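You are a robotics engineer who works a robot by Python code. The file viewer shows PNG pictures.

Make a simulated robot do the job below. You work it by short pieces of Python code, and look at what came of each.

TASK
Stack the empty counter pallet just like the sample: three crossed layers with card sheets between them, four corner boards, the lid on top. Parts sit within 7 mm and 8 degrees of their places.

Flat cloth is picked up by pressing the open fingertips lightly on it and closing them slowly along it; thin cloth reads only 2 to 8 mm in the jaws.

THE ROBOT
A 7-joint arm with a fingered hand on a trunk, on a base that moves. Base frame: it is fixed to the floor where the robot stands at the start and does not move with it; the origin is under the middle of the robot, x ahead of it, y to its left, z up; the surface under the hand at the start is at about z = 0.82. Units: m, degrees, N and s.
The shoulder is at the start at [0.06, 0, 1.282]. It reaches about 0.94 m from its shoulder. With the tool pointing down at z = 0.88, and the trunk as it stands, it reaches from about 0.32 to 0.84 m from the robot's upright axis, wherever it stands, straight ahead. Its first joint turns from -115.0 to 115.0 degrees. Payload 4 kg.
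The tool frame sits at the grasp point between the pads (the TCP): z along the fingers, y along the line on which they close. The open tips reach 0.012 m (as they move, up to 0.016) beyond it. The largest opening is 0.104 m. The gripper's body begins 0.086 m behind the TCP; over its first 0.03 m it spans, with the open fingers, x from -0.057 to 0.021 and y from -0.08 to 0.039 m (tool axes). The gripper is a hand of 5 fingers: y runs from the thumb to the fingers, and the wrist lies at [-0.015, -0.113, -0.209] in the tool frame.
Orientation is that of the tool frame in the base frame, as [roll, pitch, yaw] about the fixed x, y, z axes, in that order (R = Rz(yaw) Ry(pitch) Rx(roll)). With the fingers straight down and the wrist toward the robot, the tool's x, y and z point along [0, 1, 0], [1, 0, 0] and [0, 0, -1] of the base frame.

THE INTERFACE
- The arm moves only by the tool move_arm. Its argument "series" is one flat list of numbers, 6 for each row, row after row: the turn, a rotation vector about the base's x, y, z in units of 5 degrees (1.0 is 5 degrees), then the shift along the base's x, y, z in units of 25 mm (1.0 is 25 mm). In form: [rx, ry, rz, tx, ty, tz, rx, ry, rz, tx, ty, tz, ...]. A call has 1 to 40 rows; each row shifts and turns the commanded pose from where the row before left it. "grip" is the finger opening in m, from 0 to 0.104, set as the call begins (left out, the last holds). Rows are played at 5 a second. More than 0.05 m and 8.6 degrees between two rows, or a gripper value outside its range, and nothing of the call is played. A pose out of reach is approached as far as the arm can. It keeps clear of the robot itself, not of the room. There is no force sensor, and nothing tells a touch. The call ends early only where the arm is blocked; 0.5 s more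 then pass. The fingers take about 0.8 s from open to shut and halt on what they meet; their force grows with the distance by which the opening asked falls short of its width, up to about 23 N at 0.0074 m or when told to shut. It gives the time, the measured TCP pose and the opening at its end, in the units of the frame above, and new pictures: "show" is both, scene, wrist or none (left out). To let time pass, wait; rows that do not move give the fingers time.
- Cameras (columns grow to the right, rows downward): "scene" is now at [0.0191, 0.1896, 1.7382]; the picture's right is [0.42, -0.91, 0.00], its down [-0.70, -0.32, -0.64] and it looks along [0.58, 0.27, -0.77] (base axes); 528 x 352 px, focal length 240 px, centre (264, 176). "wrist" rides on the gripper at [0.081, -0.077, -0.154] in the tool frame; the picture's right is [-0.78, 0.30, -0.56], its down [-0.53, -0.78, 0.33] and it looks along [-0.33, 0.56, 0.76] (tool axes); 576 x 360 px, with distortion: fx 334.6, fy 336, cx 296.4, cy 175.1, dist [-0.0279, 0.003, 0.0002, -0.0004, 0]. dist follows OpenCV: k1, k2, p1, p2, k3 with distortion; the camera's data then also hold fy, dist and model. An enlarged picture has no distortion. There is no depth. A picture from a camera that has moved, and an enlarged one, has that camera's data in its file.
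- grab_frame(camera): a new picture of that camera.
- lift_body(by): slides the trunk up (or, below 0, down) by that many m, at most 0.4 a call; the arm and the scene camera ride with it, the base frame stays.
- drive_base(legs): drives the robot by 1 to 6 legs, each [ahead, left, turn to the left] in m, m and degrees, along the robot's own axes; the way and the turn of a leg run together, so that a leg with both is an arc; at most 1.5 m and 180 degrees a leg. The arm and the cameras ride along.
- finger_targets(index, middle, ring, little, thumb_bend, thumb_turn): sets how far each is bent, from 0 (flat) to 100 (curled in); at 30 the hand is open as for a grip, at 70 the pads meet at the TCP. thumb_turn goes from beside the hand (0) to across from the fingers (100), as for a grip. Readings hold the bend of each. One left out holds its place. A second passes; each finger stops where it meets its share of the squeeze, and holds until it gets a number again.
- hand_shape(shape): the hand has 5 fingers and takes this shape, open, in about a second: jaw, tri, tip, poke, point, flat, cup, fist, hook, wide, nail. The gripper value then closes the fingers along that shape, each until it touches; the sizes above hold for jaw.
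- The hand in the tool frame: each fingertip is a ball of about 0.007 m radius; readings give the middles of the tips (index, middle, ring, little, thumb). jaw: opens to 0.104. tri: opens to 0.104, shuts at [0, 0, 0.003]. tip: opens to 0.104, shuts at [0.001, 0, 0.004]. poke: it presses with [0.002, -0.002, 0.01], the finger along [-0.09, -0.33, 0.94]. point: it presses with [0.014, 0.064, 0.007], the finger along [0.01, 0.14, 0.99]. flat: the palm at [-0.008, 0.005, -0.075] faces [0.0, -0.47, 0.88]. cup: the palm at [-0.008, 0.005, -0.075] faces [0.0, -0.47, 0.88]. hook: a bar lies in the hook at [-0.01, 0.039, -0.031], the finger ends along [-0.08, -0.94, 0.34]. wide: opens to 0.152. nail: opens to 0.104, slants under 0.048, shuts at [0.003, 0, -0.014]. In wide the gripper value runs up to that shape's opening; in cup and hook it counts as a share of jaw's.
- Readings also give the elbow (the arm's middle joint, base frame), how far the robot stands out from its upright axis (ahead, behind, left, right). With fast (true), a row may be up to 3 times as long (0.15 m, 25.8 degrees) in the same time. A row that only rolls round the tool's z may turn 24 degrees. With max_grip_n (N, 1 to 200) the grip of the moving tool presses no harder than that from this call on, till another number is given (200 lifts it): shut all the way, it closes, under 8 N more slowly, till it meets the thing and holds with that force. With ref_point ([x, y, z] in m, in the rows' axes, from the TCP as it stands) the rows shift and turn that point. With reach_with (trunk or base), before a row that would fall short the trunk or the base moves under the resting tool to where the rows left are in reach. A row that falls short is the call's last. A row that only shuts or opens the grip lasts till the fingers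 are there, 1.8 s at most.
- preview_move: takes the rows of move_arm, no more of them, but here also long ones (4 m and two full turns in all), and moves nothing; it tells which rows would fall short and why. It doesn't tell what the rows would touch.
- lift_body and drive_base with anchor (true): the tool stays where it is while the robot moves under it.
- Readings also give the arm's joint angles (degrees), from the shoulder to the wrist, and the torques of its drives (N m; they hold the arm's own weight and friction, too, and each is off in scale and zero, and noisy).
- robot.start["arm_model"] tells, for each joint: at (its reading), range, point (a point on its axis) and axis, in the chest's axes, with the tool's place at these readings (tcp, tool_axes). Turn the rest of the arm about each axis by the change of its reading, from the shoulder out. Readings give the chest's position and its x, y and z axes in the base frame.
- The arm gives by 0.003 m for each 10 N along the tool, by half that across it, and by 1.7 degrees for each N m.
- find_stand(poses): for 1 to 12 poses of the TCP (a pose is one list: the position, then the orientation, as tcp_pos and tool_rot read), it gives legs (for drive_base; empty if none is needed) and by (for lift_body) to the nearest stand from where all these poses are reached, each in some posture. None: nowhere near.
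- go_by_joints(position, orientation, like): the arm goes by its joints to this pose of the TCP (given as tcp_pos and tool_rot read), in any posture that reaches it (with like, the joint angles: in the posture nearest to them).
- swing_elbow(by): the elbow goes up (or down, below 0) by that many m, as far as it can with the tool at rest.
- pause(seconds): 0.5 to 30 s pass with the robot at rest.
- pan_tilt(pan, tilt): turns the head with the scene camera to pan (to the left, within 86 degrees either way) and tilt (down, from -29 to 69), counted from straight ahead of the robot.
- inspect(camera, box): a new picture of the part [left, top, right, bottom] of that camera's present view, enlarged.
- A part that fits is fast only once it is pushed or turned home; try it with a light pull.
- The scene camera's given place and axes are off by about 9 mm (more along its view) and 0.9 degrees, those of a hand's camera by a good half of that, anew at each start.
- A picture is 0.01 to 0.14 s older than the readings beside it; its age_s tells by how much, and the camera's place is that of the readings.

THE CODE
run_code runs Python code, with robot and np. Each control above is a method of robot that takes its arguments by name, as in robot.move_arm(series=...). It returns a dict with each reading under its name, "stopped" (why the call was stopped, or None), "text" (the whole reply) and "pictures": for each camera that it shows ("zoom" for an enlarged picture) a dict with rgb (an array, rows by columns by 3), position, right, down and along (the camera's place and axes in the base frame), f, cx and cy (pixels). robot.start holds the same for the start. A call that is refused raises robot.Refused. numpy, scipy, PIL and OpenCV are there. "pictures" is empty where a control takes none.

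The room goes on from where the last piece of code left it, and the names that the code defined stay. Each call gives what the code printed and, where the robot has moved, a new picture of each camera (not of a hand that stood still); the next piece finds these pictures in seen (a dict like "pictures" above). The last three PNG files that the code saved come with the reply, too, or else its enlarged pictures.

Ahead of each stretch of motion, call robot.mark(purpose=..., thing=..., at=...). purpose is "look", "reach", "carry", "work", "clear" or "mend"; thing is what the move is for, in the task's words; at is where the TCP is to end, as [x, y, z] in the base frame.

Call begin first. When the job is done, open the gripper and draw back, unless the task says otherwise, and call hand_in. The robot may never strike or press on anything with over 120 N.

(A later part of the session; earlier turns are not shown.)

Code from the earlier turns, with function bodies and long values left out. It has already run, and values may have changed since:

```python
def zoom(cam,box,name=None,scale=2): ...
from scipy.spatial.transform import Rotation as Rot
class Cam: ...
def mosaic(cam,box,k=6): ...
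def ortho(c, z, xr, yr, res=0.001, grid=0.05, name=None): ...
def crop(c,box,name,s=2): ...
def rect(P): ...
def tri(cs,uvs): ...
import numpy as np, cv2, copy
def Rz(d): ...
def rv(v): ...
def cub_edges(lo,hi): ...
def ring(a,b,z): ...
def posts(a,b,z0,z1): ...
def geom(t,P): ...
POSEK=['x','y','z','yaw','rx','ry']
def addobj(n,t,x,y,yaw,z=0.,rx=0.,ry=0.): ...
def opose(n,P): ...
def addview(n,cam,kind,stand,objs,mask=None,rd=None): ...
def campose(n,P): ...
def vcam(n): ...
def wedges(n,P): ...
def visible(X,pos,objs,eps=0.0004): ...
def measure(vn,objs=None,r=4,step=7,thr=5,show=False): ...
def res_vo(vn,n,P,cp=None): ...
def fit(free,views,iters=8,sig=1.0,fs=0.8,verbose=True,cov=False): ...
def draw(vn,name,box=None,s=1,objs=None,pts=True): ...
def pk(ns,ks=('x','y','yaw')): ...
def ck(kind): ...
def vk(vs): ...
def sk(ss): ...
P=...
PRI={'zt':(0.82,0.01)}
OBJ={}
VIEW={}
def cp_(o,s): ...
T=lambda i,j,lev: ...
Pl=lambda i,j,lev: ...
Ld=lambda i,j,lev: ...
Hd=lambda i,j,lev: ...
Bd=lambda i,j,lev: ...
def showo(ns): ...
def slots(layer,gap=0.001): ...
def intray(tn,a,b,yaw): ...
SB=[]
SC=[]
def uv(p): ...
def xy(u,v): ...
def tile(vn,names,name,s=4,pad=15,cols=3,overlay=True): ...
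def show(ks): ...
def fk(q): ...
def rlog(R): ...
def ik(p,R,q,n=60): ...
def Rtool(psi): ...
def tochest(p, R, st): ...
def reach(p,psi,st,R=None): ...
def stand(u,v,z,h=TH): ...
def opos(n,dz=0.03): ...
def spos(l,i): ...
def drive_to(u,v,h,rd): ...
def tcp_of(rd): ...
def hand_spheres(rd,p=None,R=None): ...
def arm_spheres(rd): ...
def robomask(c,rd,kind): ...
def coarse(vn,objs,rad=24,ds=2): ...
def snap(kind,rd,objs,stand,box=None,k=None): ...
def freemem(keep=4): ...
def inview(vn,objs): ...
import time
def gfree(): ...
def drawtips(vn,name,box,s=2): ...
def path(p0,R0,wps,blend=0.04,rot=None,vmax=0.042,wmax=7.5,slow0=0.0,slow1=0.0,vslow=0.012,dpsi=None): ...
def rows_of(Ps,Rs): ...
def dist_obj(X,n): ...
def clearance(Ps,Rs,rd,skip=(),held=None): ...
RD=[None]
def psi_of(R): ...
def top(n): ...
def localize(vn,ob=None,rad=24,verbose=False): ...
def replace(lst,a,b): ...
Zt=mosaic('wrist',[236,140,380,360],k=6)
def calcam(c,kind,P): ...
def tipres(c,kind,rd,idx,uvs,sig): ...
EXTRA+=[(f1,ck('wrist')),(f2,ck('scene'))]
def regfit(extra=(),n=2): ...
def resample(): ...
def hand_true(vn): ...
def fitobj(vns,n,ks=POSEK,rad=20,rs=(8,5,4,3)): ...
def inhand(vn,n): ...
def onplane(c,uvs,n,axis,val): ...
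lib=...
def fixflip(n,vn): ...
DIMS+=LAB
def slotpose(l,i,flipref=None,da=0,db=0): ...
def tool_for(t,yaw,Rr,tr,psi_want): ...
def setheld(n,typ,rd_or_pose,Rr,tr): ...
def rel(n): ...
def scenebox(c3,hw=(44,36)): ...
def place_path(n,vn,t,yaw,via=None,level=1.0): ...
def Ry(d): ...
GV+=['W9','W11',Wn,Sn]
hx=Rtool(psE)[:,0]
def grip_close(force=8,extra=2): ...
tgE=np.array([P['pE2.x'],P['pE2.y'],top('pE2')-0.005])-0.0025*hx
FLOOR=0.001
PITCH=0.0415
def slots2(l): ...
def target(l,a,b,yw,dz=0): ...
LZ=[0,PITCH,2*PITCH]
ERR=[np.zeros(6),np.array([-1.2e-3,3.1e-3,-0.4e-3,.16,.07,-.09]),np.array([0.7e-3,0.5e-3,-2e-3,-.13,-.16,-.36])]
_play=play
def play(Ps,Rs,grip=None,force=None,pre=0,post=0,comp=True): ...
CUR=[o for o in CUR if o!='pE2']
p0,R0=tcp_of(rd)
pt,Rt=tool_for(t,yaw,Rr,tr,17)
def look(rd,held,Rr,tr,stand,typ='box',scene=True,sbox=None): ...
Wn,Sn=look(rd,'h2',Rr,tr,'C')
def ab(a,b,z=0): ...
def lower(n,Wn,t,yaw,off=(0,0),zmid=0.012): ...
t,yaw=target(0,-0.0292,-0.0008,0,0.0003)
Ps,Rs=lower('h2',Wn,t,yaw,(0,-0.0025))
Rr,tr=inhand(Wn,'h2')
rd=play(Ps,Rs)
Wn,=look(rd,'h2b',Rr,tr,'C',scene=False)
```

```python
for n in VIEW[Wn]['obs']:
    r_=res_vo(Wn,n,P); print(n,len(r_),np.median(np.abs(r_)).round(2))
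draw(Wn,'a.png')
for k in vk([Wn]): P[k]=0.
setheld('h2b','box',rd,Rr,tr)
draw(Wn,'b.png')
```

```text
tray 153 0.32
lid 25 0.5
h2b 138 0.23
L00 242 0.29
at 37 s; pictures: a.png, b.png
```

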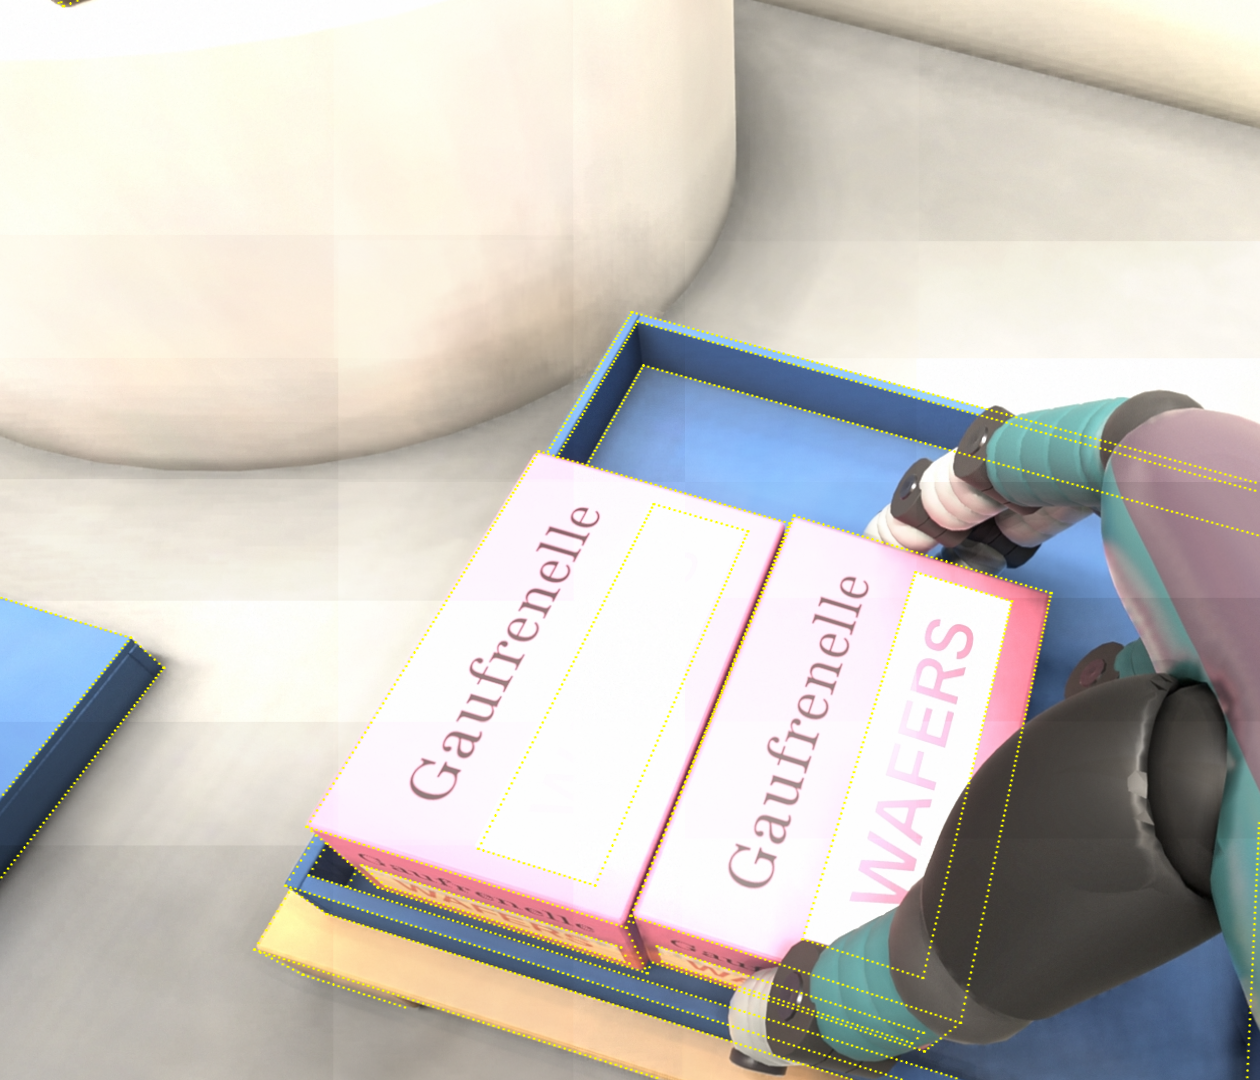

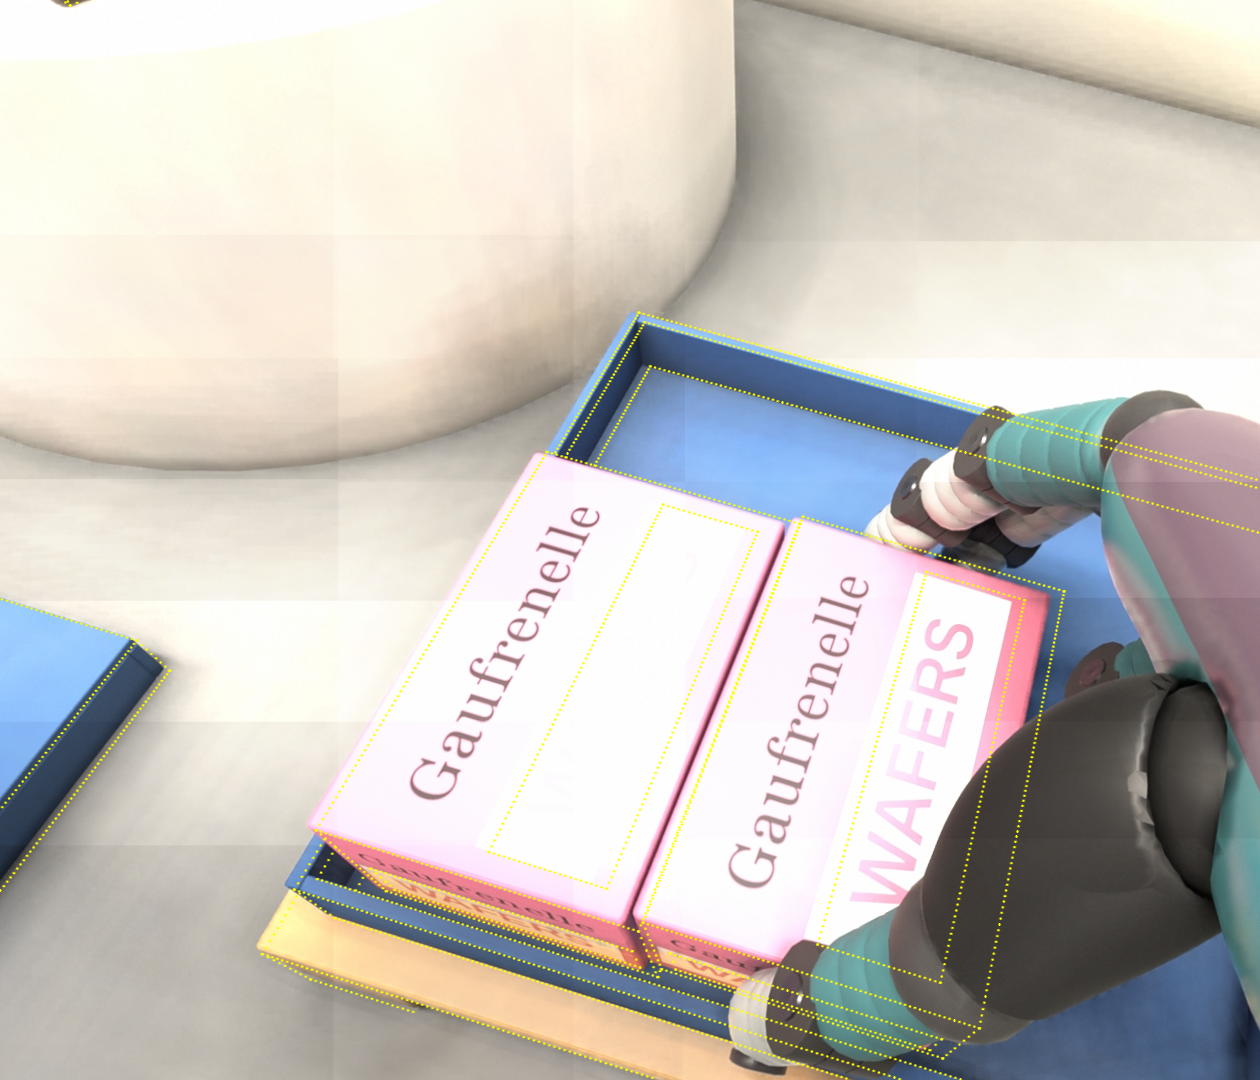

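```python
lib=lib.replace("        Mq=U+N*off[:,None]\n","""        Mq=U+N*off[:,None]
        if OBJ[n]=='box':
            Ro,to=opose(n,P); El=geom('box',P)[0]; ctr=np.array([0,0,P['H']/2]); cl=(c.pos-to)@Ro
            for i in range(12):
                sel=ids==i
                if not sel.any(): continue
                mid=El[i].mean(0); ax=i//4; o=[k for k in range(3) if k!=ax]; ns=[np.eye(3)[k]*np.sign(mid[k]-ctr[k]) for k in o]
                vd=cl-mid; vd[ax]=0; vd/=np.linalg.norm(vd); fv=[vd@n_ for n_ in ns]
                if min(fv)>-0.02: good&=~sel; continue
                m=np.cross(np.eye(3)[ax],vd); m*=np.sign(m@(ns[0]+ns[1])); ins=BEV[0]*min(abs(m@ns[0]),abs(m@ns[1]))
                Xs_=Xs[ok][sel]; Mq[sel]+=c.proj(Xs_+Ro@m*ins)-c.proj(Xs_)
""")
exec(lib); open('lib.py','w').write(lib); BEV=[0.0008]
setheld('h2b','box',rd,Rr,tr); localize(Wn,['tray','lid','L00']); fitobj(Wn,'h2b')
GV+=['W14','W16',Wn]
XF=pk(['pE2'])+pk(['L00'],('x','y','z','yaw'))+pk(['h1','h1b','h2','h2b'],POSEK)
for vn in ('W16',Wn): VIEW[vn]['objs']=[o for o in VIEW[vn]['objs'] if o not in SB+SC]
P0=dict(P)
for k in (0,0.0005,0.001,0.0015):
    BEV[0]=k; P.update(P0); cv=regfit(XF,2)
    rr=np.concatenate([res_vo(vn,n,P) for vn in GV if VIEW[vn]['kind']=='wrist' for n in VIEW[vn]['obs'] if OBJ[n]=='box'])
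    print(k,'cost',np.mean(np.log1p((rr/0.8)**2)).round(4)); show(['L','W','H','lx','ls','le','ta','tb','tf','zt']); print(rel('L00'),rel('h2b'),inhand('W16','h2')[1],inhand(Wn,'h2b')[1])
```

```text
W18 coarse (array([-7, -2]), np.float64(0.68)) corr [ 1.67  0.35 -1.07 -0.    0.18 -0.11]
h2b coarse (array([ 0, -1]), np.float64(0.65)) n 125 med 0.21 [0.6816, 0.1302, 0.0313, 16.4504, 1.1584, 0.1457]
fit n 18222 med|r| 0.15 out>2: 0.01
fit n 18240 med|r| 0.15 out>2: 0.01
0 cost 0.2868
{'L': 0.0864, 'W': 0.0575, 'H': 0.0396, 'lx': 0.0384, 'ls': 0.0383, 'le': 0.0256, 'ta': 0.161, 'tb': 0.191, 'tf': 0.0043, 'zt': 0.8188}
[-30.55  57.65   0.66  -0.01   0.     0.  ] [-28.98  -0.28   0.86  -0.58   0.79  -0.13] [-0.0146 -0.0027  0.0299] [-0.0132 -0.002   0.0334]
fit n 18222 med|r| 0.13 out>2: 0.01
fit n 18273 med|r| 0.13 out>2: 0.01
0.0005 cost 0.2061
{'L': 0.0867, 'W': 0.0578, 'H': 0.0399, 'lx': 0.0384, 'ls': 0.0383, 'le': 0.0256, 'ta': 0.1609, 'tb': 0.1909, 'tf': 0.0044, 'zt': 0.8187}
[-30.43  57.67   0.33   0.     0.     0.  ] [-28.76  -0.14   0.11  -0.56   1.07  -0.15] [-0.0146 -0.0026  0.0304] [-0.0134 -0.0018  0.034 ]
fit n 18222 med|r| 0.13 out>2: 0.01
fit n 18235 med|r| 0.13 out>2: 0.01
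0.001 cost 0.2186
{'L': 0.087, 'W': 0.058, 'H': 0.0403, 'lx': 0.0385, 'ls': 0.0383, 'le': 0.0256, 'ta': 0.1609, 'tb': 0.1909, 'tf': 0.0044, 'zt': 0.8184}
[-30.31  57.67  -0.    -0.     0.     0.  ] [-28.59  -0.01  -0.4   -0.54   1.28  -0.23] [-0.0147 -0.0025  0.0308] [-0.0135 -0.0017  0.0344]
fit n 18222 med|r| 0.17 out>2: 0.01
fit n 18057 med|r| 0.16 out>2: 0.01
0.0015 cost 0.308
{'L': 0.0873, 'W': 0.0583, 'H': 0.0406, 'lx': 0.0385, 'ls': 0.0383, 'le': 0.0256, 'ta': 0.1608, 'tb': 0.1909, 'tf': 0.0044, 'zt': 0.8181}
[-30.23  57.65  -0.31  -0.01   0.     0.  ] [-28.4    0.03  -0.9   -0.5    1.35  -0.33] [-0.0149 -0.0023  0.0312] [-0.0137 -0.0016  0.0348]
at 37 s; pictures: none, as the robot has not moved
```

```python
BEV[0]=0.0007; P.update(P0); cv=regfit(XF,2); FLOOR=0.0002
show(DIMS+['zt']+ck('wrist')); print(rel('L00'),rel('h2b')); show(vk(['W16',Wn]))
print(VIEW['W16']['rd']['fingertips'],rd['fingertips'],sep='\n')
robot.mark(purpose='clear',thing='wafers box',at=[0.62,0.16,1.0])
p0,R0=tcp_of(rd)
tg=np.r_[xy(0.64,-0.04),1.0]
Ps,Rs=path(p0,R0,[p0+[0,0,0.10],(tg,Rtool(17))],blend=0.05,rot=(1,2),slow0=0.012)
print(clearance(Ps,Rs,rd))
rd=play(Ps,Rs,grip=0.104,pre=1)
def settle(n,src,l,rd,stand,others=(),scene=True):
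    if src: addobj(n,'box',P[src+'.x'],P[src+'.y'],P[src+'.yaw'],P['ph']+P['tf']+FLOOR+LZ[l]); CUR.append(n)
    mov=([n] if n else [])+list(others); fixed=[o for o in CUR if o not in SB+SC and o not in mov]; vs=[]
    Wn=snap('wrist',rd,CUR,stand); VIEW[Wn]['objs']=inview(Wn,CUR); localize(Wn,inview(Wn,fixed)); vs.append(Wn)
    if scene:
        Sn=snap('scene',rd,CUR,stand,scenebox(np.r_[xy(0.72,0.0),0.88],(84,56))); VIEW[Sn]['objs']=inview(Sn,CUR); localize(Sn,inview(Sn,fixed)); vs.append(Sn)
    for m in mov:
        fitobj([v for v in vs if m in VIEW[v]['objs']],m,('x','y','yaw'),rad=0,rs=(6,4,3)); print('  ',m,'rel',rel(m))
    freemem(); return vs
Wn,Sn=settle('L01','h2b',0,rd,'C',['L00'])
draw(Wn,'a.png',s=0.8)
```

```text
fit n 18222 med|r| 0.12 out>2: 0.01
fit n 18275 med|r| 0.12 out>2: 0.01
{'L': 0.0868, 'W': 0.0579, 'H': 0.0401, 'pa': 0.18, 'pb': 0.2097, 'ph': 0.0264, 'ta': 0.1609, 'tb': 0.1909, 'tw': 0.0028, 'th': 0.0219, 'tf': 0.0044, 'la': 0.167, 'lb': 0.197, 'lh': 0.0165, 'hl': 0.1198, 'ht': 0.0054, 'hh': 0.0448, 'sa': 0.1445, 'sb': 0.1742, 'bl': 0.0279, 'bt': 0.0032, 'bh': 0.1229, 'lx': 0.0385, 'ly0': -0.0212, 'ly1': 0.0001, 'lz0': 0.0052, 'lz1': 0.02, 'le': 0.0256, 'ls': 0.0383, 'zt': 0.8185, 'wrist.c0': 0.0017, 'wrist.c1': -0.0074, 'wrist.c2': -0.0103, 'wrist.c3': -0.339, 'wrist.c4': 0.2266, 'wrist.c5': 0.3979}
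[-30.38  57.67   0.19   0.01   0.     0.  ] [-28.68  -0.04  -0.11  -0.56   1.2   -0.2 ]
{'W16.v0': -0.0, 'W16.v1': 0.0, 'W16.v2': 0.0004, 'W16.v3': -0.0738, 'W16.v4': -0.0075, 'W16.v5': -0.0917, 'W18.v0': 0.0016, 'W18.v1': -0.0003, 'W18.v2': -0.0011, 'W18.v3': -0.0589, 'W18.v4': 0.0427, 'W18.v5': -0.0635}
[[0.0081, 0.046, 0.004], [-0.0085, 0.0469, 0.0036], [-0.025, -0.0038, -0.066], [-0.0368, -0.005, -0.0715], [-0.0007, -0.0517, 0.0024]]
[[0.0075, 0.0463, 0.0044], [-0.0088, 0.0465, 0.0039], [-0.025, -0.0038, -0.066], [-0.0368, -0.005, -0.0715], [-0.0014, -0.0514, 0.0026]]
[('tray', (0.006, 0)), ('L00', (0.018, 1)), ('gE', (0.08, 0)), ('b3', (0.08, 0))]
t 44.2 rows 11 err mm [0.4 0.4 1.1] deg [-0.04  0.04  0.33] open 0.095 q [-66.3, 38.7, -68.1, 128.6, -74.7, -32.5, 90.8]
   net miss [ 0.27 -0.37  1.6  -0.03  0.1   0.2 ] e [ 0.23 -0.3   1.33 -0.02  0.08  0.17]
W19 coarse (array([0, 1]), np.float64(0.83)) corr [-0.14 -0.24  0.19 -0.01  0.02  0.03]
S20 coarse (array([0, 0]), np.float64(0.92)) corr [ 0.05 -0.02  0.03 -0.    0.   -0.02]
L01 coarse None n 199 med 0.21 [0.6807, 0.1302, 0.031, 16.5381, 0.0, 0.0]
   L01 rel [-29.4   -0.32   0.2   -0.45   0.     0.  ]
L00 coarse None n 287 med 0.39 [0.6627, 0.1858, 0.031, 16.5958, 0.0, 0.0]
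   L00 rel [-30.34  58.17   0.19  -0.39   0.     0.  ]
at 48 s; pictures: scene, wrist, a.png
```

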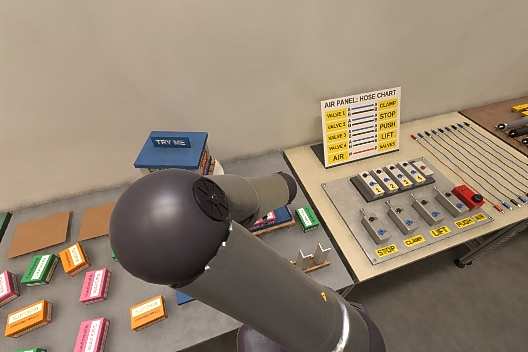

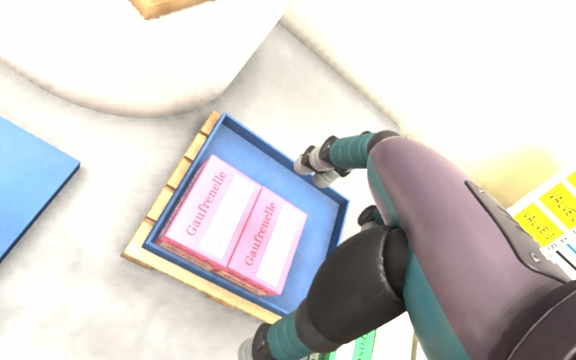

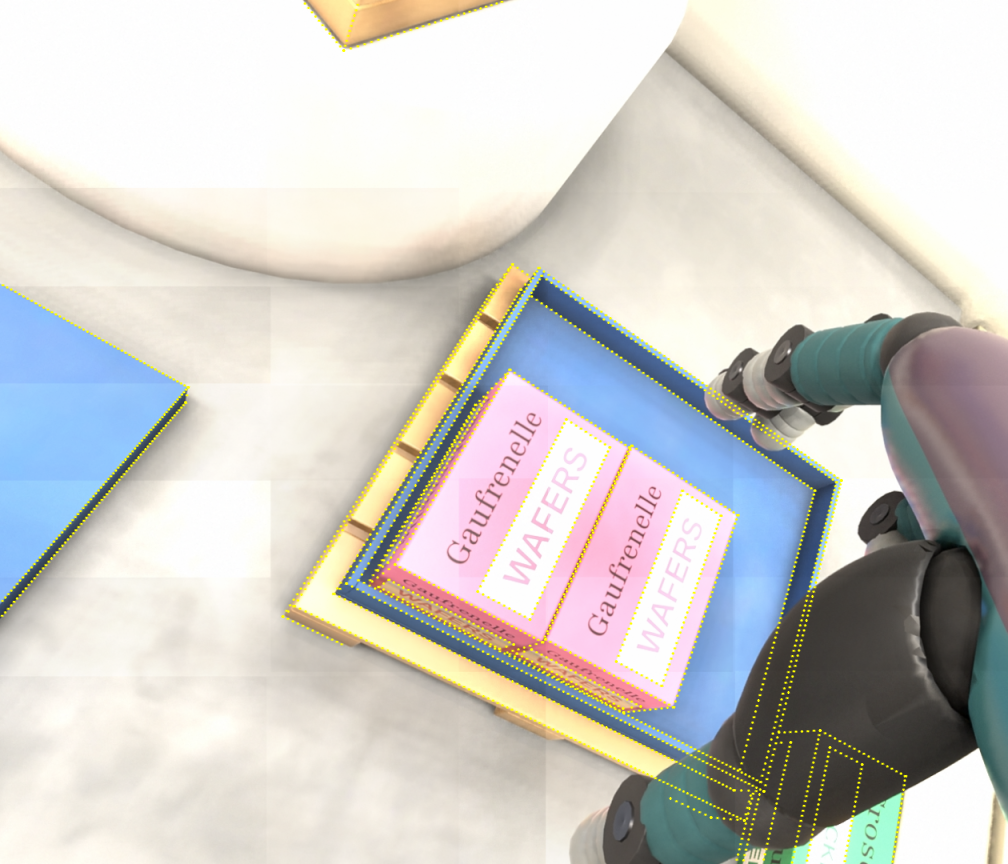

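```python
# tool pose from a wrist picture's own camera pose (the arm can still creep after a call)
Ms=[]
for vn in ['W2','W3','W6','W8','W14']:
    v=VIEW[vn]; p,R=tcp_of(v['rd']); Ms.append((R.T@(v['cam'].pos-p),v['cam'].R@R))
print([m[0] for m in Ms]); MP=np.median([m[0] for m in Ms],0); MR=Rot.from_matrix([m[1] for m in Ms]).mean().as_matrix()
def tool_from_cam(c): R=c.R.T@MR; return c.pos-R@MP,R
def fresh(rd):
    last=None
    for i in range(60):
        c=Cam(robot.grab_frame(camera='wrist')['pictures']['wrist'])
        if last is not None and np.abs(c.pos-last.pos).max()<1e-6 and np.abs(c.R-last.R).max()<1e-6: break
        last=c; time.sleep(0.15)
    p,R=tool_from_cam(c); p0,R0=tcp_of(rd); rd=dict(rd); rd['tcp_pos']=list(p); rd['tool_rot']=list(Rot.from_matrix(R).as_euler('xyz',degrees=True))
    d=np.r_[p-p0,np.degrees(rlog(R@R0.T))]; ERR[-1]=ERR[-1]+d
    if i>1 or np.abs(d[:3]).max()>3e-4: print('   crept',i,np.round(d*[1e3,1e3,1e3,1,1,1],2))
    RD[0]=rd; return rd
_play2=play
def play(*a,**k): return fresh(_play2(*a,**k))
robot.mark(purpose='reach',thing='wafers box',at=[P['pA.x'],P['pA.y'],top('pA')-0.003])
rd=drive_to(0.09,0.27,17,rd); print(rd['text']); ERR[:]=[np.zeros(6)]; rd=fresh(rd); ERR[:]=[np.zeros(6)]
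for i in range(3): P['D.s%d'%i]=0.; PRI['D.s%d'%i]=(0,0.0005 if i<2 else 0.05)
Sn=snap('scene',rd,CUR,'D',[60,110,450,330]); localize(Sn,[o for o in inview(Sn,CUR) if o not in SB+SC])
draw(Sn,'a.png',s=0.8)
```

```text
[array([ 0.0822, -0.0762, -0.1535]), array([ 0.0797, -0.0748, -0.1542]), array([ 0.0807, -0.075 , -0.1543]), array([ 0.0797, -0.0771, -0.1551]), array([ 0.081 , -0.0751, -0.1543])]
t: 50.4
tcp_pos: [0.4254, 0.4977, 1.0009]
tool_rot: [-180.0, -0.1, 117.2]
gripper_width: 0.095
shape: tri
bend: [31.0, 30.0, 95.0, 96.0, 35.0, 97.0]
fingertips: [[0.0091, 0.0577, 0.0031], [-0.0094, 0.0592, 0.0046], [-0.025, -0.0064, -0.0549], [-0.0357, -0.0084, -0.0627], [0.0002, -0.0591, 0.0009]]
joint angles: [-66.2, 38.7, -68.1, 128.7, -74.7, -32.6, 90.7]
joint torques: [0.46, -12.12, -5.71, -3.74, 0.52, 0.26, -0.13]
elbow: [0.086, 0.5147, 1.4435]
trunk travel left (down, up): [-0.752, 0.238]
robot x, y, heading: [0.0009, 0.2828, 16.8]
stands out: [0.546, 0.276, 0.28, 0.276]
chest position: [0.0035, 0.2833, 1.1729]
chest axes: [[0.9553, 0.2958, -0.0012], [-0.2958, 0.9553, -0.0007], [0.001, 0.0011, 1.0]]
head pan, tilt: [-9.9, 47.9]
   crept 6 [-2.08  2.62 -0.75 -0.2  -0.04  0.16]
S21 coarse (array([0, 0]), np.float64(0.82)) corr [-0.36  0.06  0.15 -0.01  0.02 -0.01]
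at 58 s; pictures: scene, wrist, a.png
```

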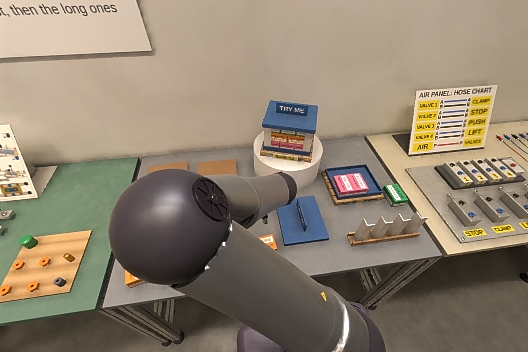

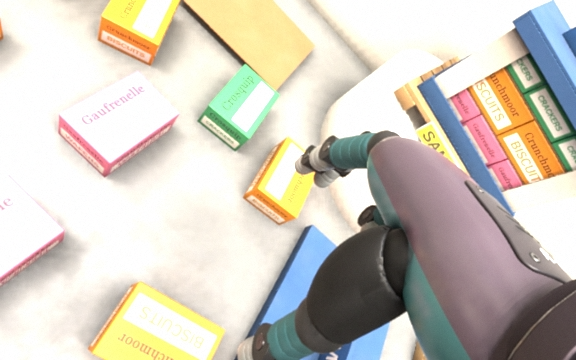

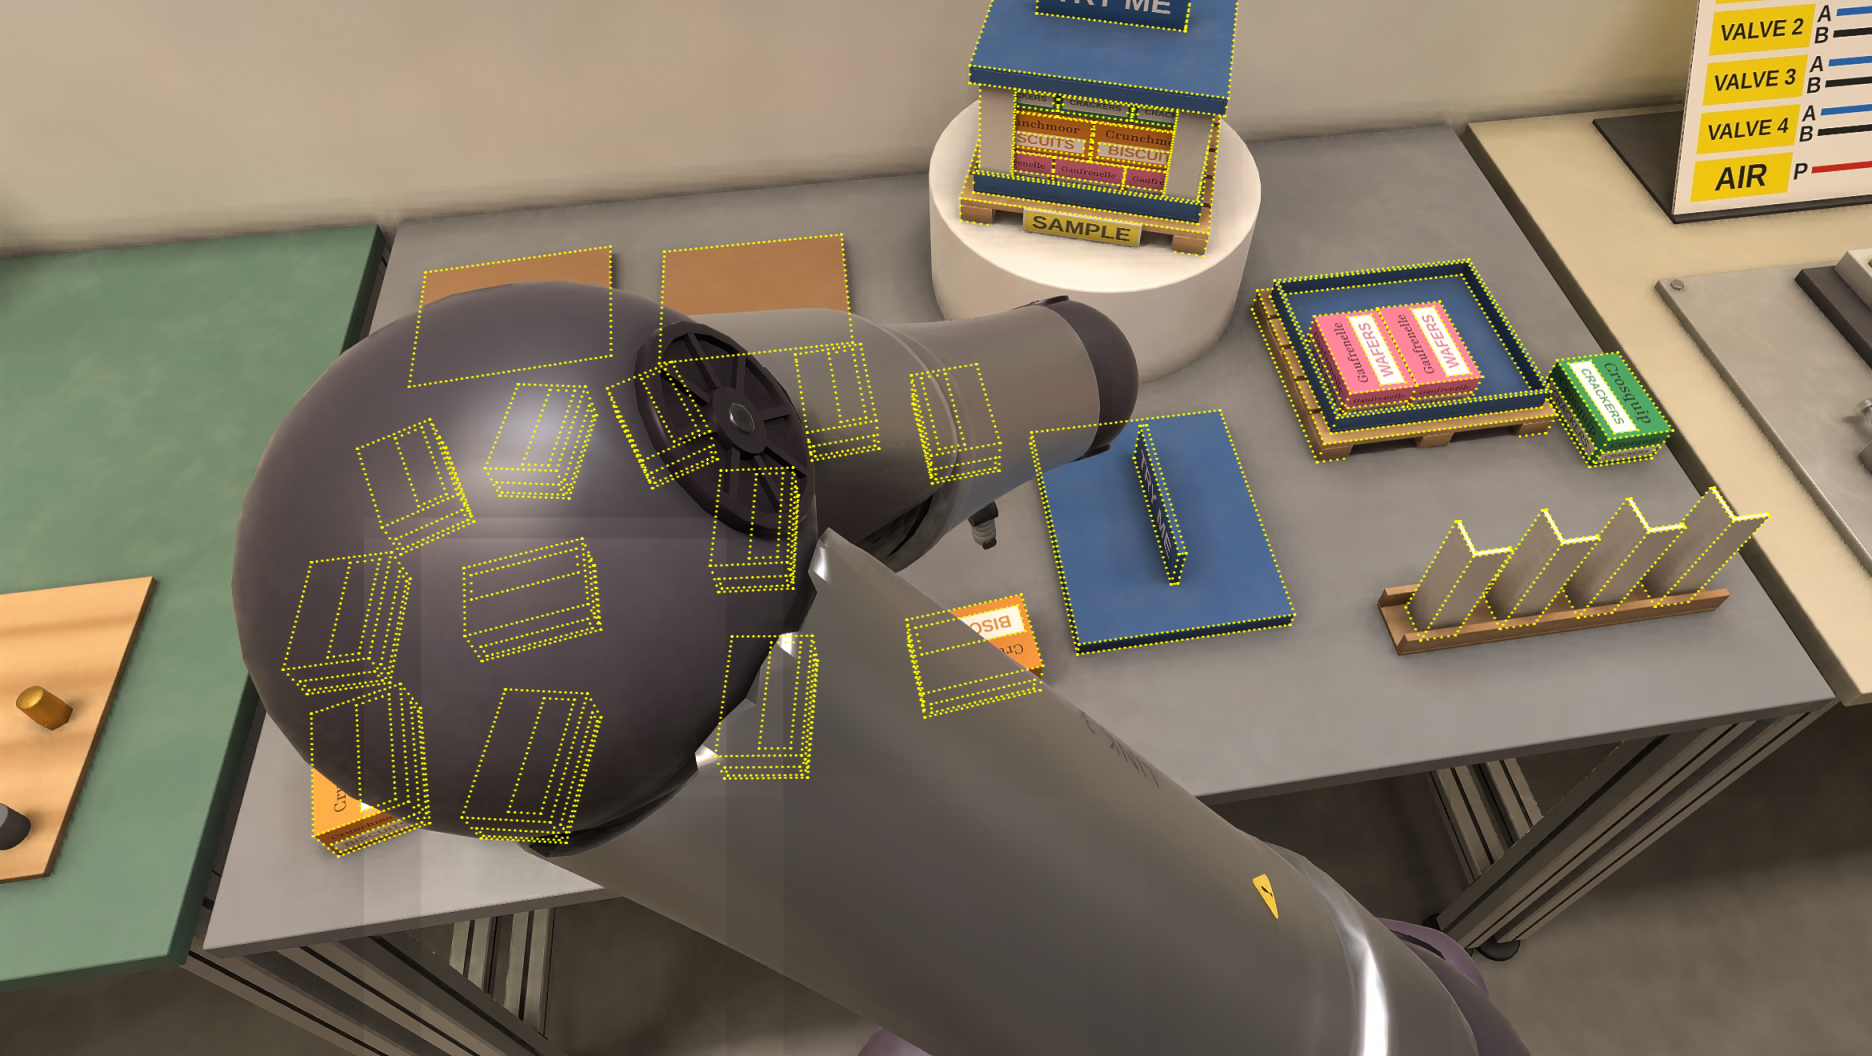

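```python
Ms=[]
for vn,v in VIEW.items():
    if v['kind']=='wrist' and v['rd'] is not None:
        p,R=tcp_of(v['rd']); Ms.append((R.T@(v['cam'].pos-p),v['cam'].R@R))
A_=np.array([m[0] for m in Ms]); print(A_.mean(0),A_.std(0),len(A_))
MP=np.array([0.081,-0.0765,-0.154]); MR=Rot.from_matrix([m[1] for m in Ms]).mean().as_matrix()
def rd_cam(rd,c):
    p,R=tool_from_cam(c); rd=dict(rd); rd['tcp_pos']=list(p); rd['tool_rot']=list(Rot.from_matrix(R).as_euler('xyz',degrees=True)); return rd
for vn,v in VIEW.items():
    if v['kind']=='wrist' and v['rd'] is not None: v['rd']=rd_cam(v['rd'],v['cam'])
rdz=rd_cam(VIEW['W3']['rd'],Zt)
f1=tipres(Zt,'wrist',rdz,[0,1,4],[(368.5,226),(493.5,306),(141,1150)],[0.0007,0.0007,0.0012])
f2=tipres(VIEW['S5']['cam'],'scene',rdz,[0],[(1666.4,273.6)],[0.001])
EXTRA[:]=[(f1,ck('wrist')),(f2,ck('scene'))]
rd=fresh(rd); ERR[:]=[np.zeros(6)]
Wn=snap('wrist',rd,CUR,'D',[0,0,576,360]); VIEW[Wn]['objs']=inview(Wn,CUR); localize(Wn,[o for o in VIEW[Wn]['objs'] if o not in SB+SC])
GV=[v for v in GV if v!='W18']+['S21',Wn]
# L00 moved a little after W16: give the later views their own copy
addobj('L00a','box',0,0,0)
for k in POSEK: P['L00a.'+k]=P['L00.'+k]
for vn in ('W12','S13','W14','W16'): VIEW[vn]['objs']=replace(VIEW[vn]['objs'],'L00','L00a'); VIEW[vn]['obs'].pop('L00',None)
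P['L00a.x'],P['L00a.y'],P['L00a.yaw']=intray('tray',-0.0304,0.0577,0)
XF=pk(['pE2','L00a','L00','L01'])+pk(['h1','h1b','h2'],POSEK)
cv=regfit(XF,2); show(['L','W','H','ta','tb','tw','tf','ph','sa','sb','zt']+ck('wrist')+ck('scene')); showo(['tray','s1','s2']); print(rel('L00'),rel('L01'))
for vn,n in (('W8','pDh'),('W9','h1'),('W11','h1b'),('W16','h2')): print(inhand(vn,n)[1])
print(f1(P),f2(P))
```

```text
[ 0.0811 -0.0761 -0.1543] [0.001  0.001  0.0009] 13
   crept 4 [ 1.3   0.26  0.25 -0.02  0.03 -0.05]
W22 coarse (array([-1, -1]), np.float64(0.86)) corr [ 0.49  0.01 -0.98 -0.08  0.03 -0.02]
fit n 20510 med|r| 0.13 out>2: 0.00
fit n 20517 med|r| 0.13 out>2: 0.00
{'L': 0.0868, 'W': 0.0579, 'H': 0.04, 'ta': 0.1608, 'tb': 0.1908, 'tw': 0.0028, 'tf': 0.0044, 'ph': 0.0265, 'sa': 0.1443, 'sb': 0.1741, 'zt': 0.8194, 'wrist.c0': 0.0027, 'wrist.c1': -0.0079, 'wrist.c2': -0.0103, 'wrist.c3': -0.3306, 'wrist.c4': 0.244, 'wrist.c5': 0.4235, 'scene.c0': -0.002, 'scene.c1': 0.0003, 'scene.c2': -0.0035, 'scene.c3': 0.1913, 'scene.c4': -0.2901, 'scene.c5': -0.8928}
tray [0.7095, 0.1386, 0.0, 16.962, 0.0, 0.0]
s1 [0.6441, 0.9514, 0.0119, 20.4584, 0.0, 0.0]
s2 [0.6993, 0.7362, 0.0117, 16.7295, 0.0, 0.0]
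[-30.39  58.35   0.17  -0.59   0.     0.  ] [-29.51  -0.07   0.18  -0.49   0.     0.  ]
[0.0015 0.0002 0.0337]
[-0.0005  0.0008  0.0341]
[-0.0001 -0.0003  0.033 ]
[-0.0154 -0.0022  0.0308]
[ 0.0895 -1.3602  0.315   0.1787  0.2638  0.6402] [-0.391 -0.463]
at 64 s; pictures: 408_zoom.png, 409_zoom.png, 410_zoom.png
```

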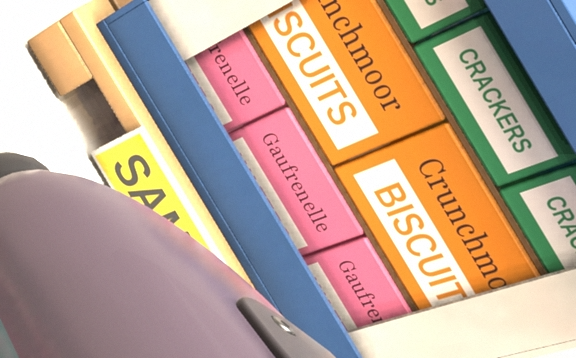

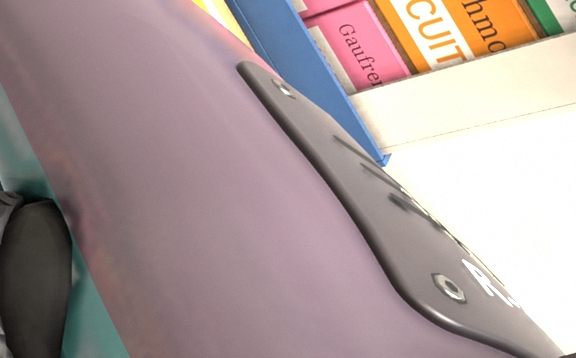

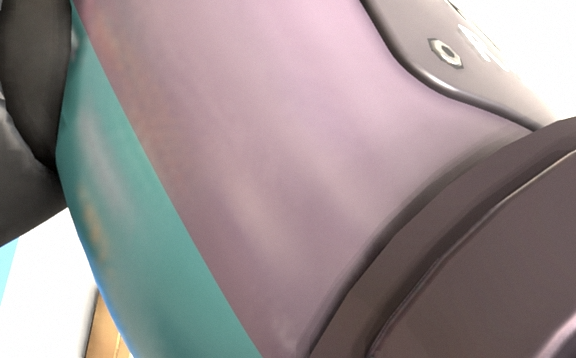

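```python
P0=dict(P); E0=list(EXTRA); EXTRA[:]=[]; PR0=dict(PRI)
for i in range(3): PRI['wrist.c%d'%i]=(0,0.02); PRI['scene.c%d'%i]=(0,0.02)
cv=fit(gfree()+XF,GV,iters=5,cov=True); show(['zt','L']+ck('wrist')+ck('scene')); print({k:round(float(cv[k]),4) for k in ['zt']+ck('wrist')[:3]})
print(np.array([P['wrist.c%d'%i] for i in range(3)])@MR)
P.update(P0); EXTRA[:]=E0; PRI.update(PR0); print(np.array([P['wrist.c%d'%i] for i in range(3)])@MR)
```

```text
fit n 20517 med|r| 0.13 out>2: 0.00
{'zt': 0.8189, 'L': 0.0868, 'wrist.c0': 0.0025, 'wrist.c1': -0.0077, 'wrist.c2': -0.0099, 'wrist.c3': -0.344, 'wrist.c4': 0.2433, 'wrist.c5': 0.4255, 'scene.c0': -0.0021, 'scene.c1': 0.0007, 'scene.c2': -0.0032, 'scene.c3': 0.1645, 'scene.c4': -0.2642, 'scene.c5': -0.8849}
{'zt': 0.0014, 'wrist.c0': 0.0007, 'wrist.c1': 0.0006, 'wrist.c2': 0.0012}
[ 0.0055  0.0012 -0.0115]
[ 0.0055  0.0012 -0.0119]
at 64 s; pictures: none, as the robot has not moved
```

```python
def fresh(rd):
    cs=[Cam(robot.grab_frame(camera='wrist')['pictures']['wrist']) for i in range(2)]
    for i in range(6):
        if np.abs(cs[-1].pos-cs[-2].pos).max()<1e-6: break
        cs.append(Cam(robot.grab_frame(camera='wrist')['pictures']['wrist']))
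    p0,R0=tcp_of(rd); rd=rd_cam(rd,cs[-1]); p,R=tcp_of(rd)
    d=np.r_[p-p0,np.degrees(rlog(R@R0.T))]; ERR[-1]=ERR[-1]+d
    print('   cam-based: settle',len(cs),'e',np.round((ERR[-1]-np.mean(ERR[-8:],0))*[1e3,1e3,1e3,1,1,1],2))
    RD[0]=rd; return rd
_snap=snap
def snap(kind,rd,objs,stand,box=None,k=None):
    vn=_snap(kind,rd,objs,stand,box,k)
    if kind=='wrist': VIEW[vn]['rd']=rd_cam(rd,VIEW[vn]['cam'])
    return vn
STAND=['D']
def near_psi(yaw,want): return want+((yaw-want+90)%180-90)
def grasp_pose(n,mode,want,depth):
    ps=near_psi(P[n+'.yaw']+(0 if mode=='L' else 90),want)
    return np.array([P[n+'.x'],P[n+'.y'],top(n)-depth]),Rtool(ps)
OPEN={'L':0.104,'W':0.080}
def approach(n,mode,want,depth,via=(),name='box',grip=None,lift=0.0,pre=0,dry=False,rot=None):
    rd=RD[0]; p0,R0=tcp_of(rd); tg,Rt=grasp_pose(n,mode,want,depth)
    wps=([p0+[0,0,lift]] if lift else [])+list(via)+[tg+[0,0,0.085],(tg+[0,0,0.04],Rt)]
    Ps,Rs=path(p0,R0,wps,blend=0.05,rot=rot or (1 if lift else 0,len(wps)-1),slow0=0.012 if lift else 0)
    cl=clearance(Ps[3 if lift else 0:],Rs[3 if lift else 0:],rd); print('approach',n,len(Ps),cl); print(' at grasp',clearance([tg],[Rt],rd,skip=[n]))
    if dry: return Ps,Rs
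    assert cl[0][1][0]>0.008
    robot.mark(purpose='reach',thing=name,at=[float(x) for x in tg])
    rd=play(Ps,Rs,grip=OPEN[mode] if grip is None else grip,pre=pre)
    Wn=snap('wrist',rd,CUR,STAND[0]); VIEW[Wn]['objs']=inview(Wn,CUR); fx=[o for o in VIEW[Wn]['objs'] if o not in SB+SC]
    localize(Wn,fx); cs=coarse(Wn,[n],24); measure(Wn,[n],r=4); r_=res_vo(Wn,n,P)
    print(' target check',cs,len(r_),np.median(np.abs(r_)).round(2))
    ok=cs is not None and cs[1]>0.6 and np.abs(cs[0]).max()<=6
    if not ok: draw(Wn,'a.png')
    return Wn,ok
def grasp(n,Wn,mode,want,depth,h,force=8):
    p0,R0=hand_true(Wn); tg,Rt=grasp_pose(n,mode,want,depth)
    rd=play(*path(p0,R0,[(tg,Rt)],slow1=0.02)); rd=fresh(grip_close(force))
    addobj(h,'box',P[n+'.x'],P[n+'.y'],P[n+'.yaw']); CUR.remove(n)
    Wn=snap('wrist',rd,[h],STAND[0],[170,110,400,360]); fitobj(Wn,h); Rr,tr=inhand(Wn,h); print(' in hand',np.round(tr*1000,1),np.round(Rr,3).tolist())
    return Rr,tr
Wn,ok=approach('pA','L',40,0.003,name='wafers box'); print(ok)
if ok: Rr,tr=grasp('pA',Wn,'L',40,0.003,'h3'); draw(list(VIEW)[-1],'a.png')
```

```text
approach pA 17 [('IK', (-0.037, 16)), ('pA', (0.028, 16)), ('gC', (0.039, 16)), ('oC', (0.058, 16))]
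 at grasp [('IK', (-0.05, 0)), ('gC', (0.021, 0)), ('oC', (0.046, 0)), ('s1', (0.05, 0))]
Traceback (most recent call last):
  File "code44", line 43, in <module>
    Wn,ok=approach('pA','L',40,0.003,name='wafers box'); print(ok)
          ~~~~~~~~^^^^^^^^^^^^^^^^^^^^^^^^^^^^^^^^^^^^^
  File "code44", line 28, in approach
    assert cl[0][1][0]>0.008
           ^^^^^^^^^^^^^^^^^
AssertionError
at 64 s; pictures: none, as the robot has not moved
```

```python
Ps,Rs=approach('pA','L',40,0.003,dry=True)
print(robot.preview_move(series=[float(x) for r_ in rows_of(Ps,Rs) for x in r_]+[0,0,0,0,0,-1.6])['text'])
q=np.array(rd['joint angles'],float); Q=np.array(rd['chest axes']).T; c0=np.array(rd['chest position'])
for p,R in zip(Ps,Rs):
    q,e=ik(Q.T@(p-c0),Q.T@R,q,40); print(np.round(q),round(e,4))
```

```text
approach pA 17 [('IK', (-0.037, 16)), ('pA', (0.028, 16)), ('gC', (0.039, 16)), ('oC', (0.058, 16))]
 at grasp [('IK', (-0.05, 0)), ('gC', (0.021, 0)), ('oC', (0.046, 0)), ('s1', (0.05, 0))]
every row is in reach
fingertips at the last pose, as now bent (base frame): [[0.484, 0.991, 0.854], [0.497, 0.978, 0.852], [0.456, 0.924, 0.911], [0.463, 0.915, 0.918], [0.4, 0.91, 0.855]]
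[-66.  39. -68. 128. -74. -32.  91.] 0.0001
[-67.  40. -67. 128. -74. -32.  92.] 0.0001
[-68.  40. -66. 126. -74. -31.  94.] 0.0
[-69.  42. -63. 123. -76. -28.  99.] 0.0
[-70.  44. -60. 119. -78. -26. 106.] 0.0
[-70.  46. -57. 114. -82. -24. 113.] 0.0
[-71.  49. -55. 108. -88. -23. 121.] 0.0
[-71.  53. -54. 102. -93. -24. 130.] 0.0
[-72.  57. -55.  95. -98. -25. 139.] 0.0
[ -72.   62.  -56.   88. -102.  -27.  147.] 0.0
[ -72.   66.  -57.   80. -105.  -30.  154.] 0.0
[ -71.   71.  -59.   71. -108.  -33.  162.] 0.0
[ -69.   76.  -61.   60. -111.  -37.  170.] 0.0001
[ -68.   86.  -75.   50. -100.  -44.  172.] 0.0184
[-67.  91. -82.  45. -93. -47. 172.] 0.0348
[-66.  93. -84.  45. -91. -46. 172.] 0.0358
[-66.  94. -85.  44. -90. -46. 172.] 0.0365
at 66 s; pictures: scene, wrist
```

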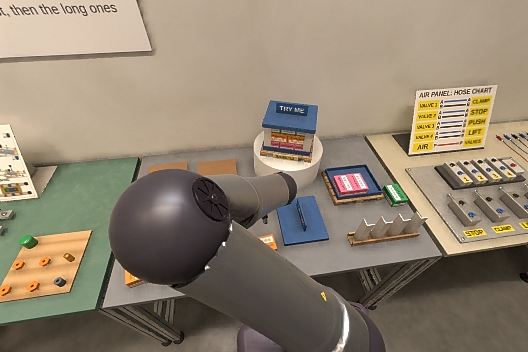

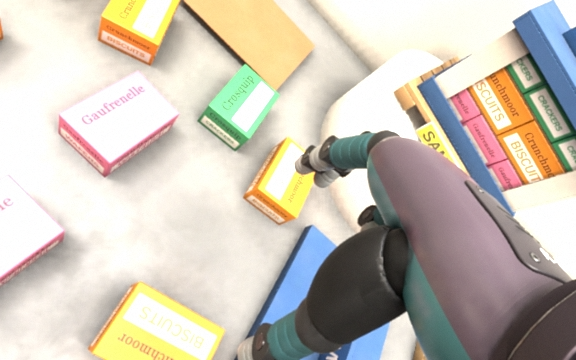

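```python
_cl=clearance
def clearance(*a,**k): return [c for c in _cl(*a,**k) if c[0]!='IK']
Wn,ok=approach('pA','L',40,0.003,name='wafers box'); print(ok,RD[0]['elbow'])
if ok: Rr,tr=grasp('pA',Wn,'L',40,0.003,'h3'); draw(list(VIEW)[-1],'a.png')
```

```text
approach pA 17 [('pA', (0.028, 16)), ('gC', (0.039, 16)), ('oC', (0.058, 16))]
 at grasp [('gC', (0.021, 0)), ('oC', (0.046, 0)), ('s1', (0.05, 0))]
t 72.4 rows 16 err mm [-0.8 -2.5 -0.5] deg [-0.08 -0.06  0.11] open 0.095 q [-40.4, 72.6, 9.6, 47.0, -41.6, 30.5, 48.4]
   net miss [-0.83 -2.49 -0.46 -0.08 -0.06  0.11] e [-0.41 -1.24 -0.23 -0.04 -0.03  0.05]
   cam-based: settle 5 e [-0.56 -1.46  0.15 -0.1  -0.08  0.06]
W23 coarse (array([1, 7]), np.float64(0.75)) corr [-0.11 -1.3   0.01  0.03  0.02  0.2 ]
 target check (array([0, 0]), np.float64(0.9)) 327 0.11
True [0.2395, 0.5828, 1.2758]
t 77.9 rows 5 err mm [ 1.8 -1.4 -1. ] deg [-0.05 -0.05  0.05] open 0.095 q [-41.0, 77.3, 8.0, 44.4, -41.8, 28.1, 49.7]
   net miss [ 1.5  -1.51 -0.53 -0.01 -0.14 -0.03] e [ 1.   -1.01 -0.35 -0.01 -0.09 -0.02]
   cam-based: settle 3 e [-0.24 -0.4   0.48  0.04 -0.05 -0.08]
closed t 80.1 open 0.0806 tips [[0.0089, 0.0494, 0.0043], [-0.0089, 0.0502, 0.0046], [0.0006, -0.0469, 0.0029]]
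   cam-based: settle 2 e [-1.52  0.06  1.23  0.03 -0.04 -0.14]
h3 coarse (array([-4,  2]), np.float64(0.85)) n 250 med 0.28 [0.4451, 0.9502, -0.0004, 40.4732, 0.2417, 0.2837]
 in hand [ 1.8  1.4 37.9] [[0.01, 1.0, -0.008], [1.0, -0.01, 0.001], [0.001, -0.008, -1.0]]
at 80 s; pictures: scene, wrist, a.png
```

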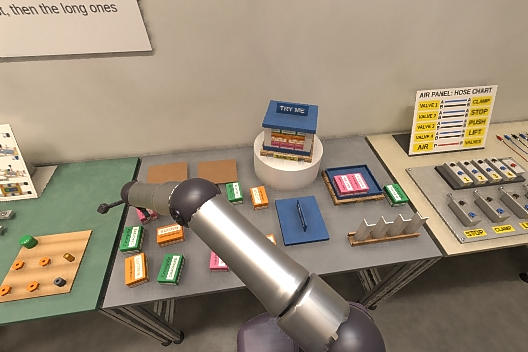

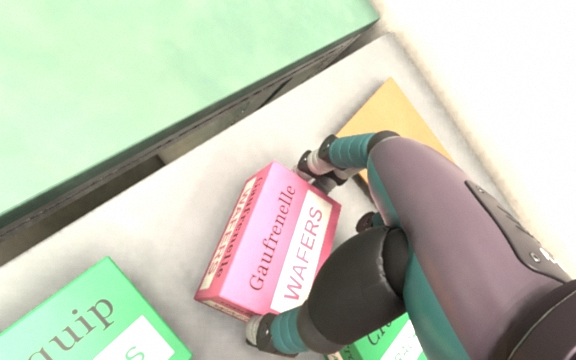

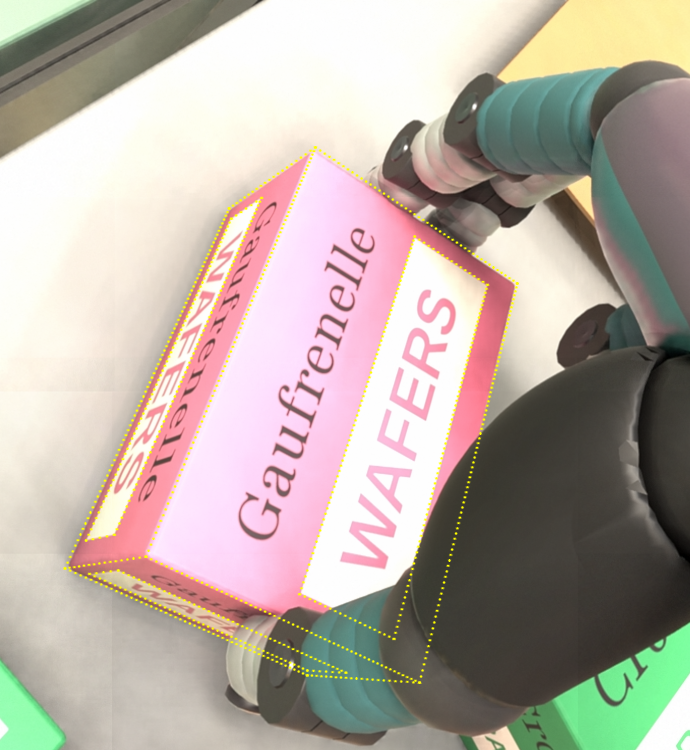

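```python
def play(Ps,Rs,grip=None,force=None,pre=0,post=0):
    r=_play(Ps,Rs,grip,force,pre,post); return r
def fresh(rd): return rd
_av=addview
def addview(n,*a,**k):
    _av(n,*a,**k)
    for i in range(6): PRI['%s.v%d'%(n,i)]=(0,0.001 if i<3 else 0.15)
def UV(u,v,z): return np.r_[xy(u,v),z]
def carry(h,Rr,tr,t,yaw,psi,via,name,lift=0.09,up=0.02,typ='box',minc=0.006,scene=True,rot=None,dry=False):
    rd=RD[0]; p0,R0=tcp_of(rd); pt,Rt=tool_for(t,yaw,Rr,tr,psi)
    wps=[p0+[0,0,lift]]+list(via)+[pt+[0,0,up],(pt,Rt)]
    Ps,Rs=path(p0,R0,wps,blend=[0.045]+[0.08]*len(via)+[0.02],rot=rot or (1,len(wps)-1),slow0=0.005)
    cl=clearance(Ps[1:],Rs[1:],rd,held=(typ,Rr,tr)); print('carry',len(Ps),cl)
    if dry: return Ps,Rs
    assert cl[0][1][0]>=minc
    robot.mark(purpose='carry',thing=name,at=[float(x) for x in pt-[0,0,0.045]])
    rd=play(Ps,Rs); print(' elbow',rd['elbow'])
    return look(rd,h,Rr,tr,STAND[0],typ,scene)
t,yaw=target(0,-0.0292,-0.061,0,0.046)
vs=carry('h3',Rr,tr,t,yaw,17,[UV(0.60,0.36,0.95),UV(0.60,0.06,0.955)],'wafers box')
print(inhand(vs[0],'h3')[1])
draw(vs[0],'a.png',s=0.8); draw(vs[1],'b.png')
```

```text
carry 29 [('L01', (0.007, 27)), ('gC', (0.023, 0)), ('gA', (0.026, 1)), ('L00', (0.026, 21))]
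t 87.1 rows 28 err mm [ 2.6 -0.2 -1.7] deg [0.27 0.02 0.11] open 0.0789 q [28.3, 66.4, -33.1, 61.6, -101.5, -49.8, 93.3]
 elbow [0.374, 0.2379, 1.3147]
W25 coarse (array([ 0, -1]), np.float64(0.82)) corr [-0.67 -0.01  0.13 -0.05  0.15 -0.03]
h3 coarse (array([ 1, -2]), np.float64(0.9)) n 253 med 0.23 [0.7018, 0.0722, 0.0758, 16.6608, -0.0214, 0.0391]
S26 coarse (array([0, 0]), np.float64(0.85)) corr [ 0.11 -0.29  0.04 -0.03  0.   -0.01]
h3 coarse None n 253 med 0.23 [0.7018, 0.0722, 0.0758, 16.6602, -0.0225, 0.0373]
h3 rel [-26.71 -61.25  44.97  -0.3   -0.01   0.04]
[0.0018 0.0018 0.0378]
at 87 s; pictures: scene, wrist, a.png, b.png
```

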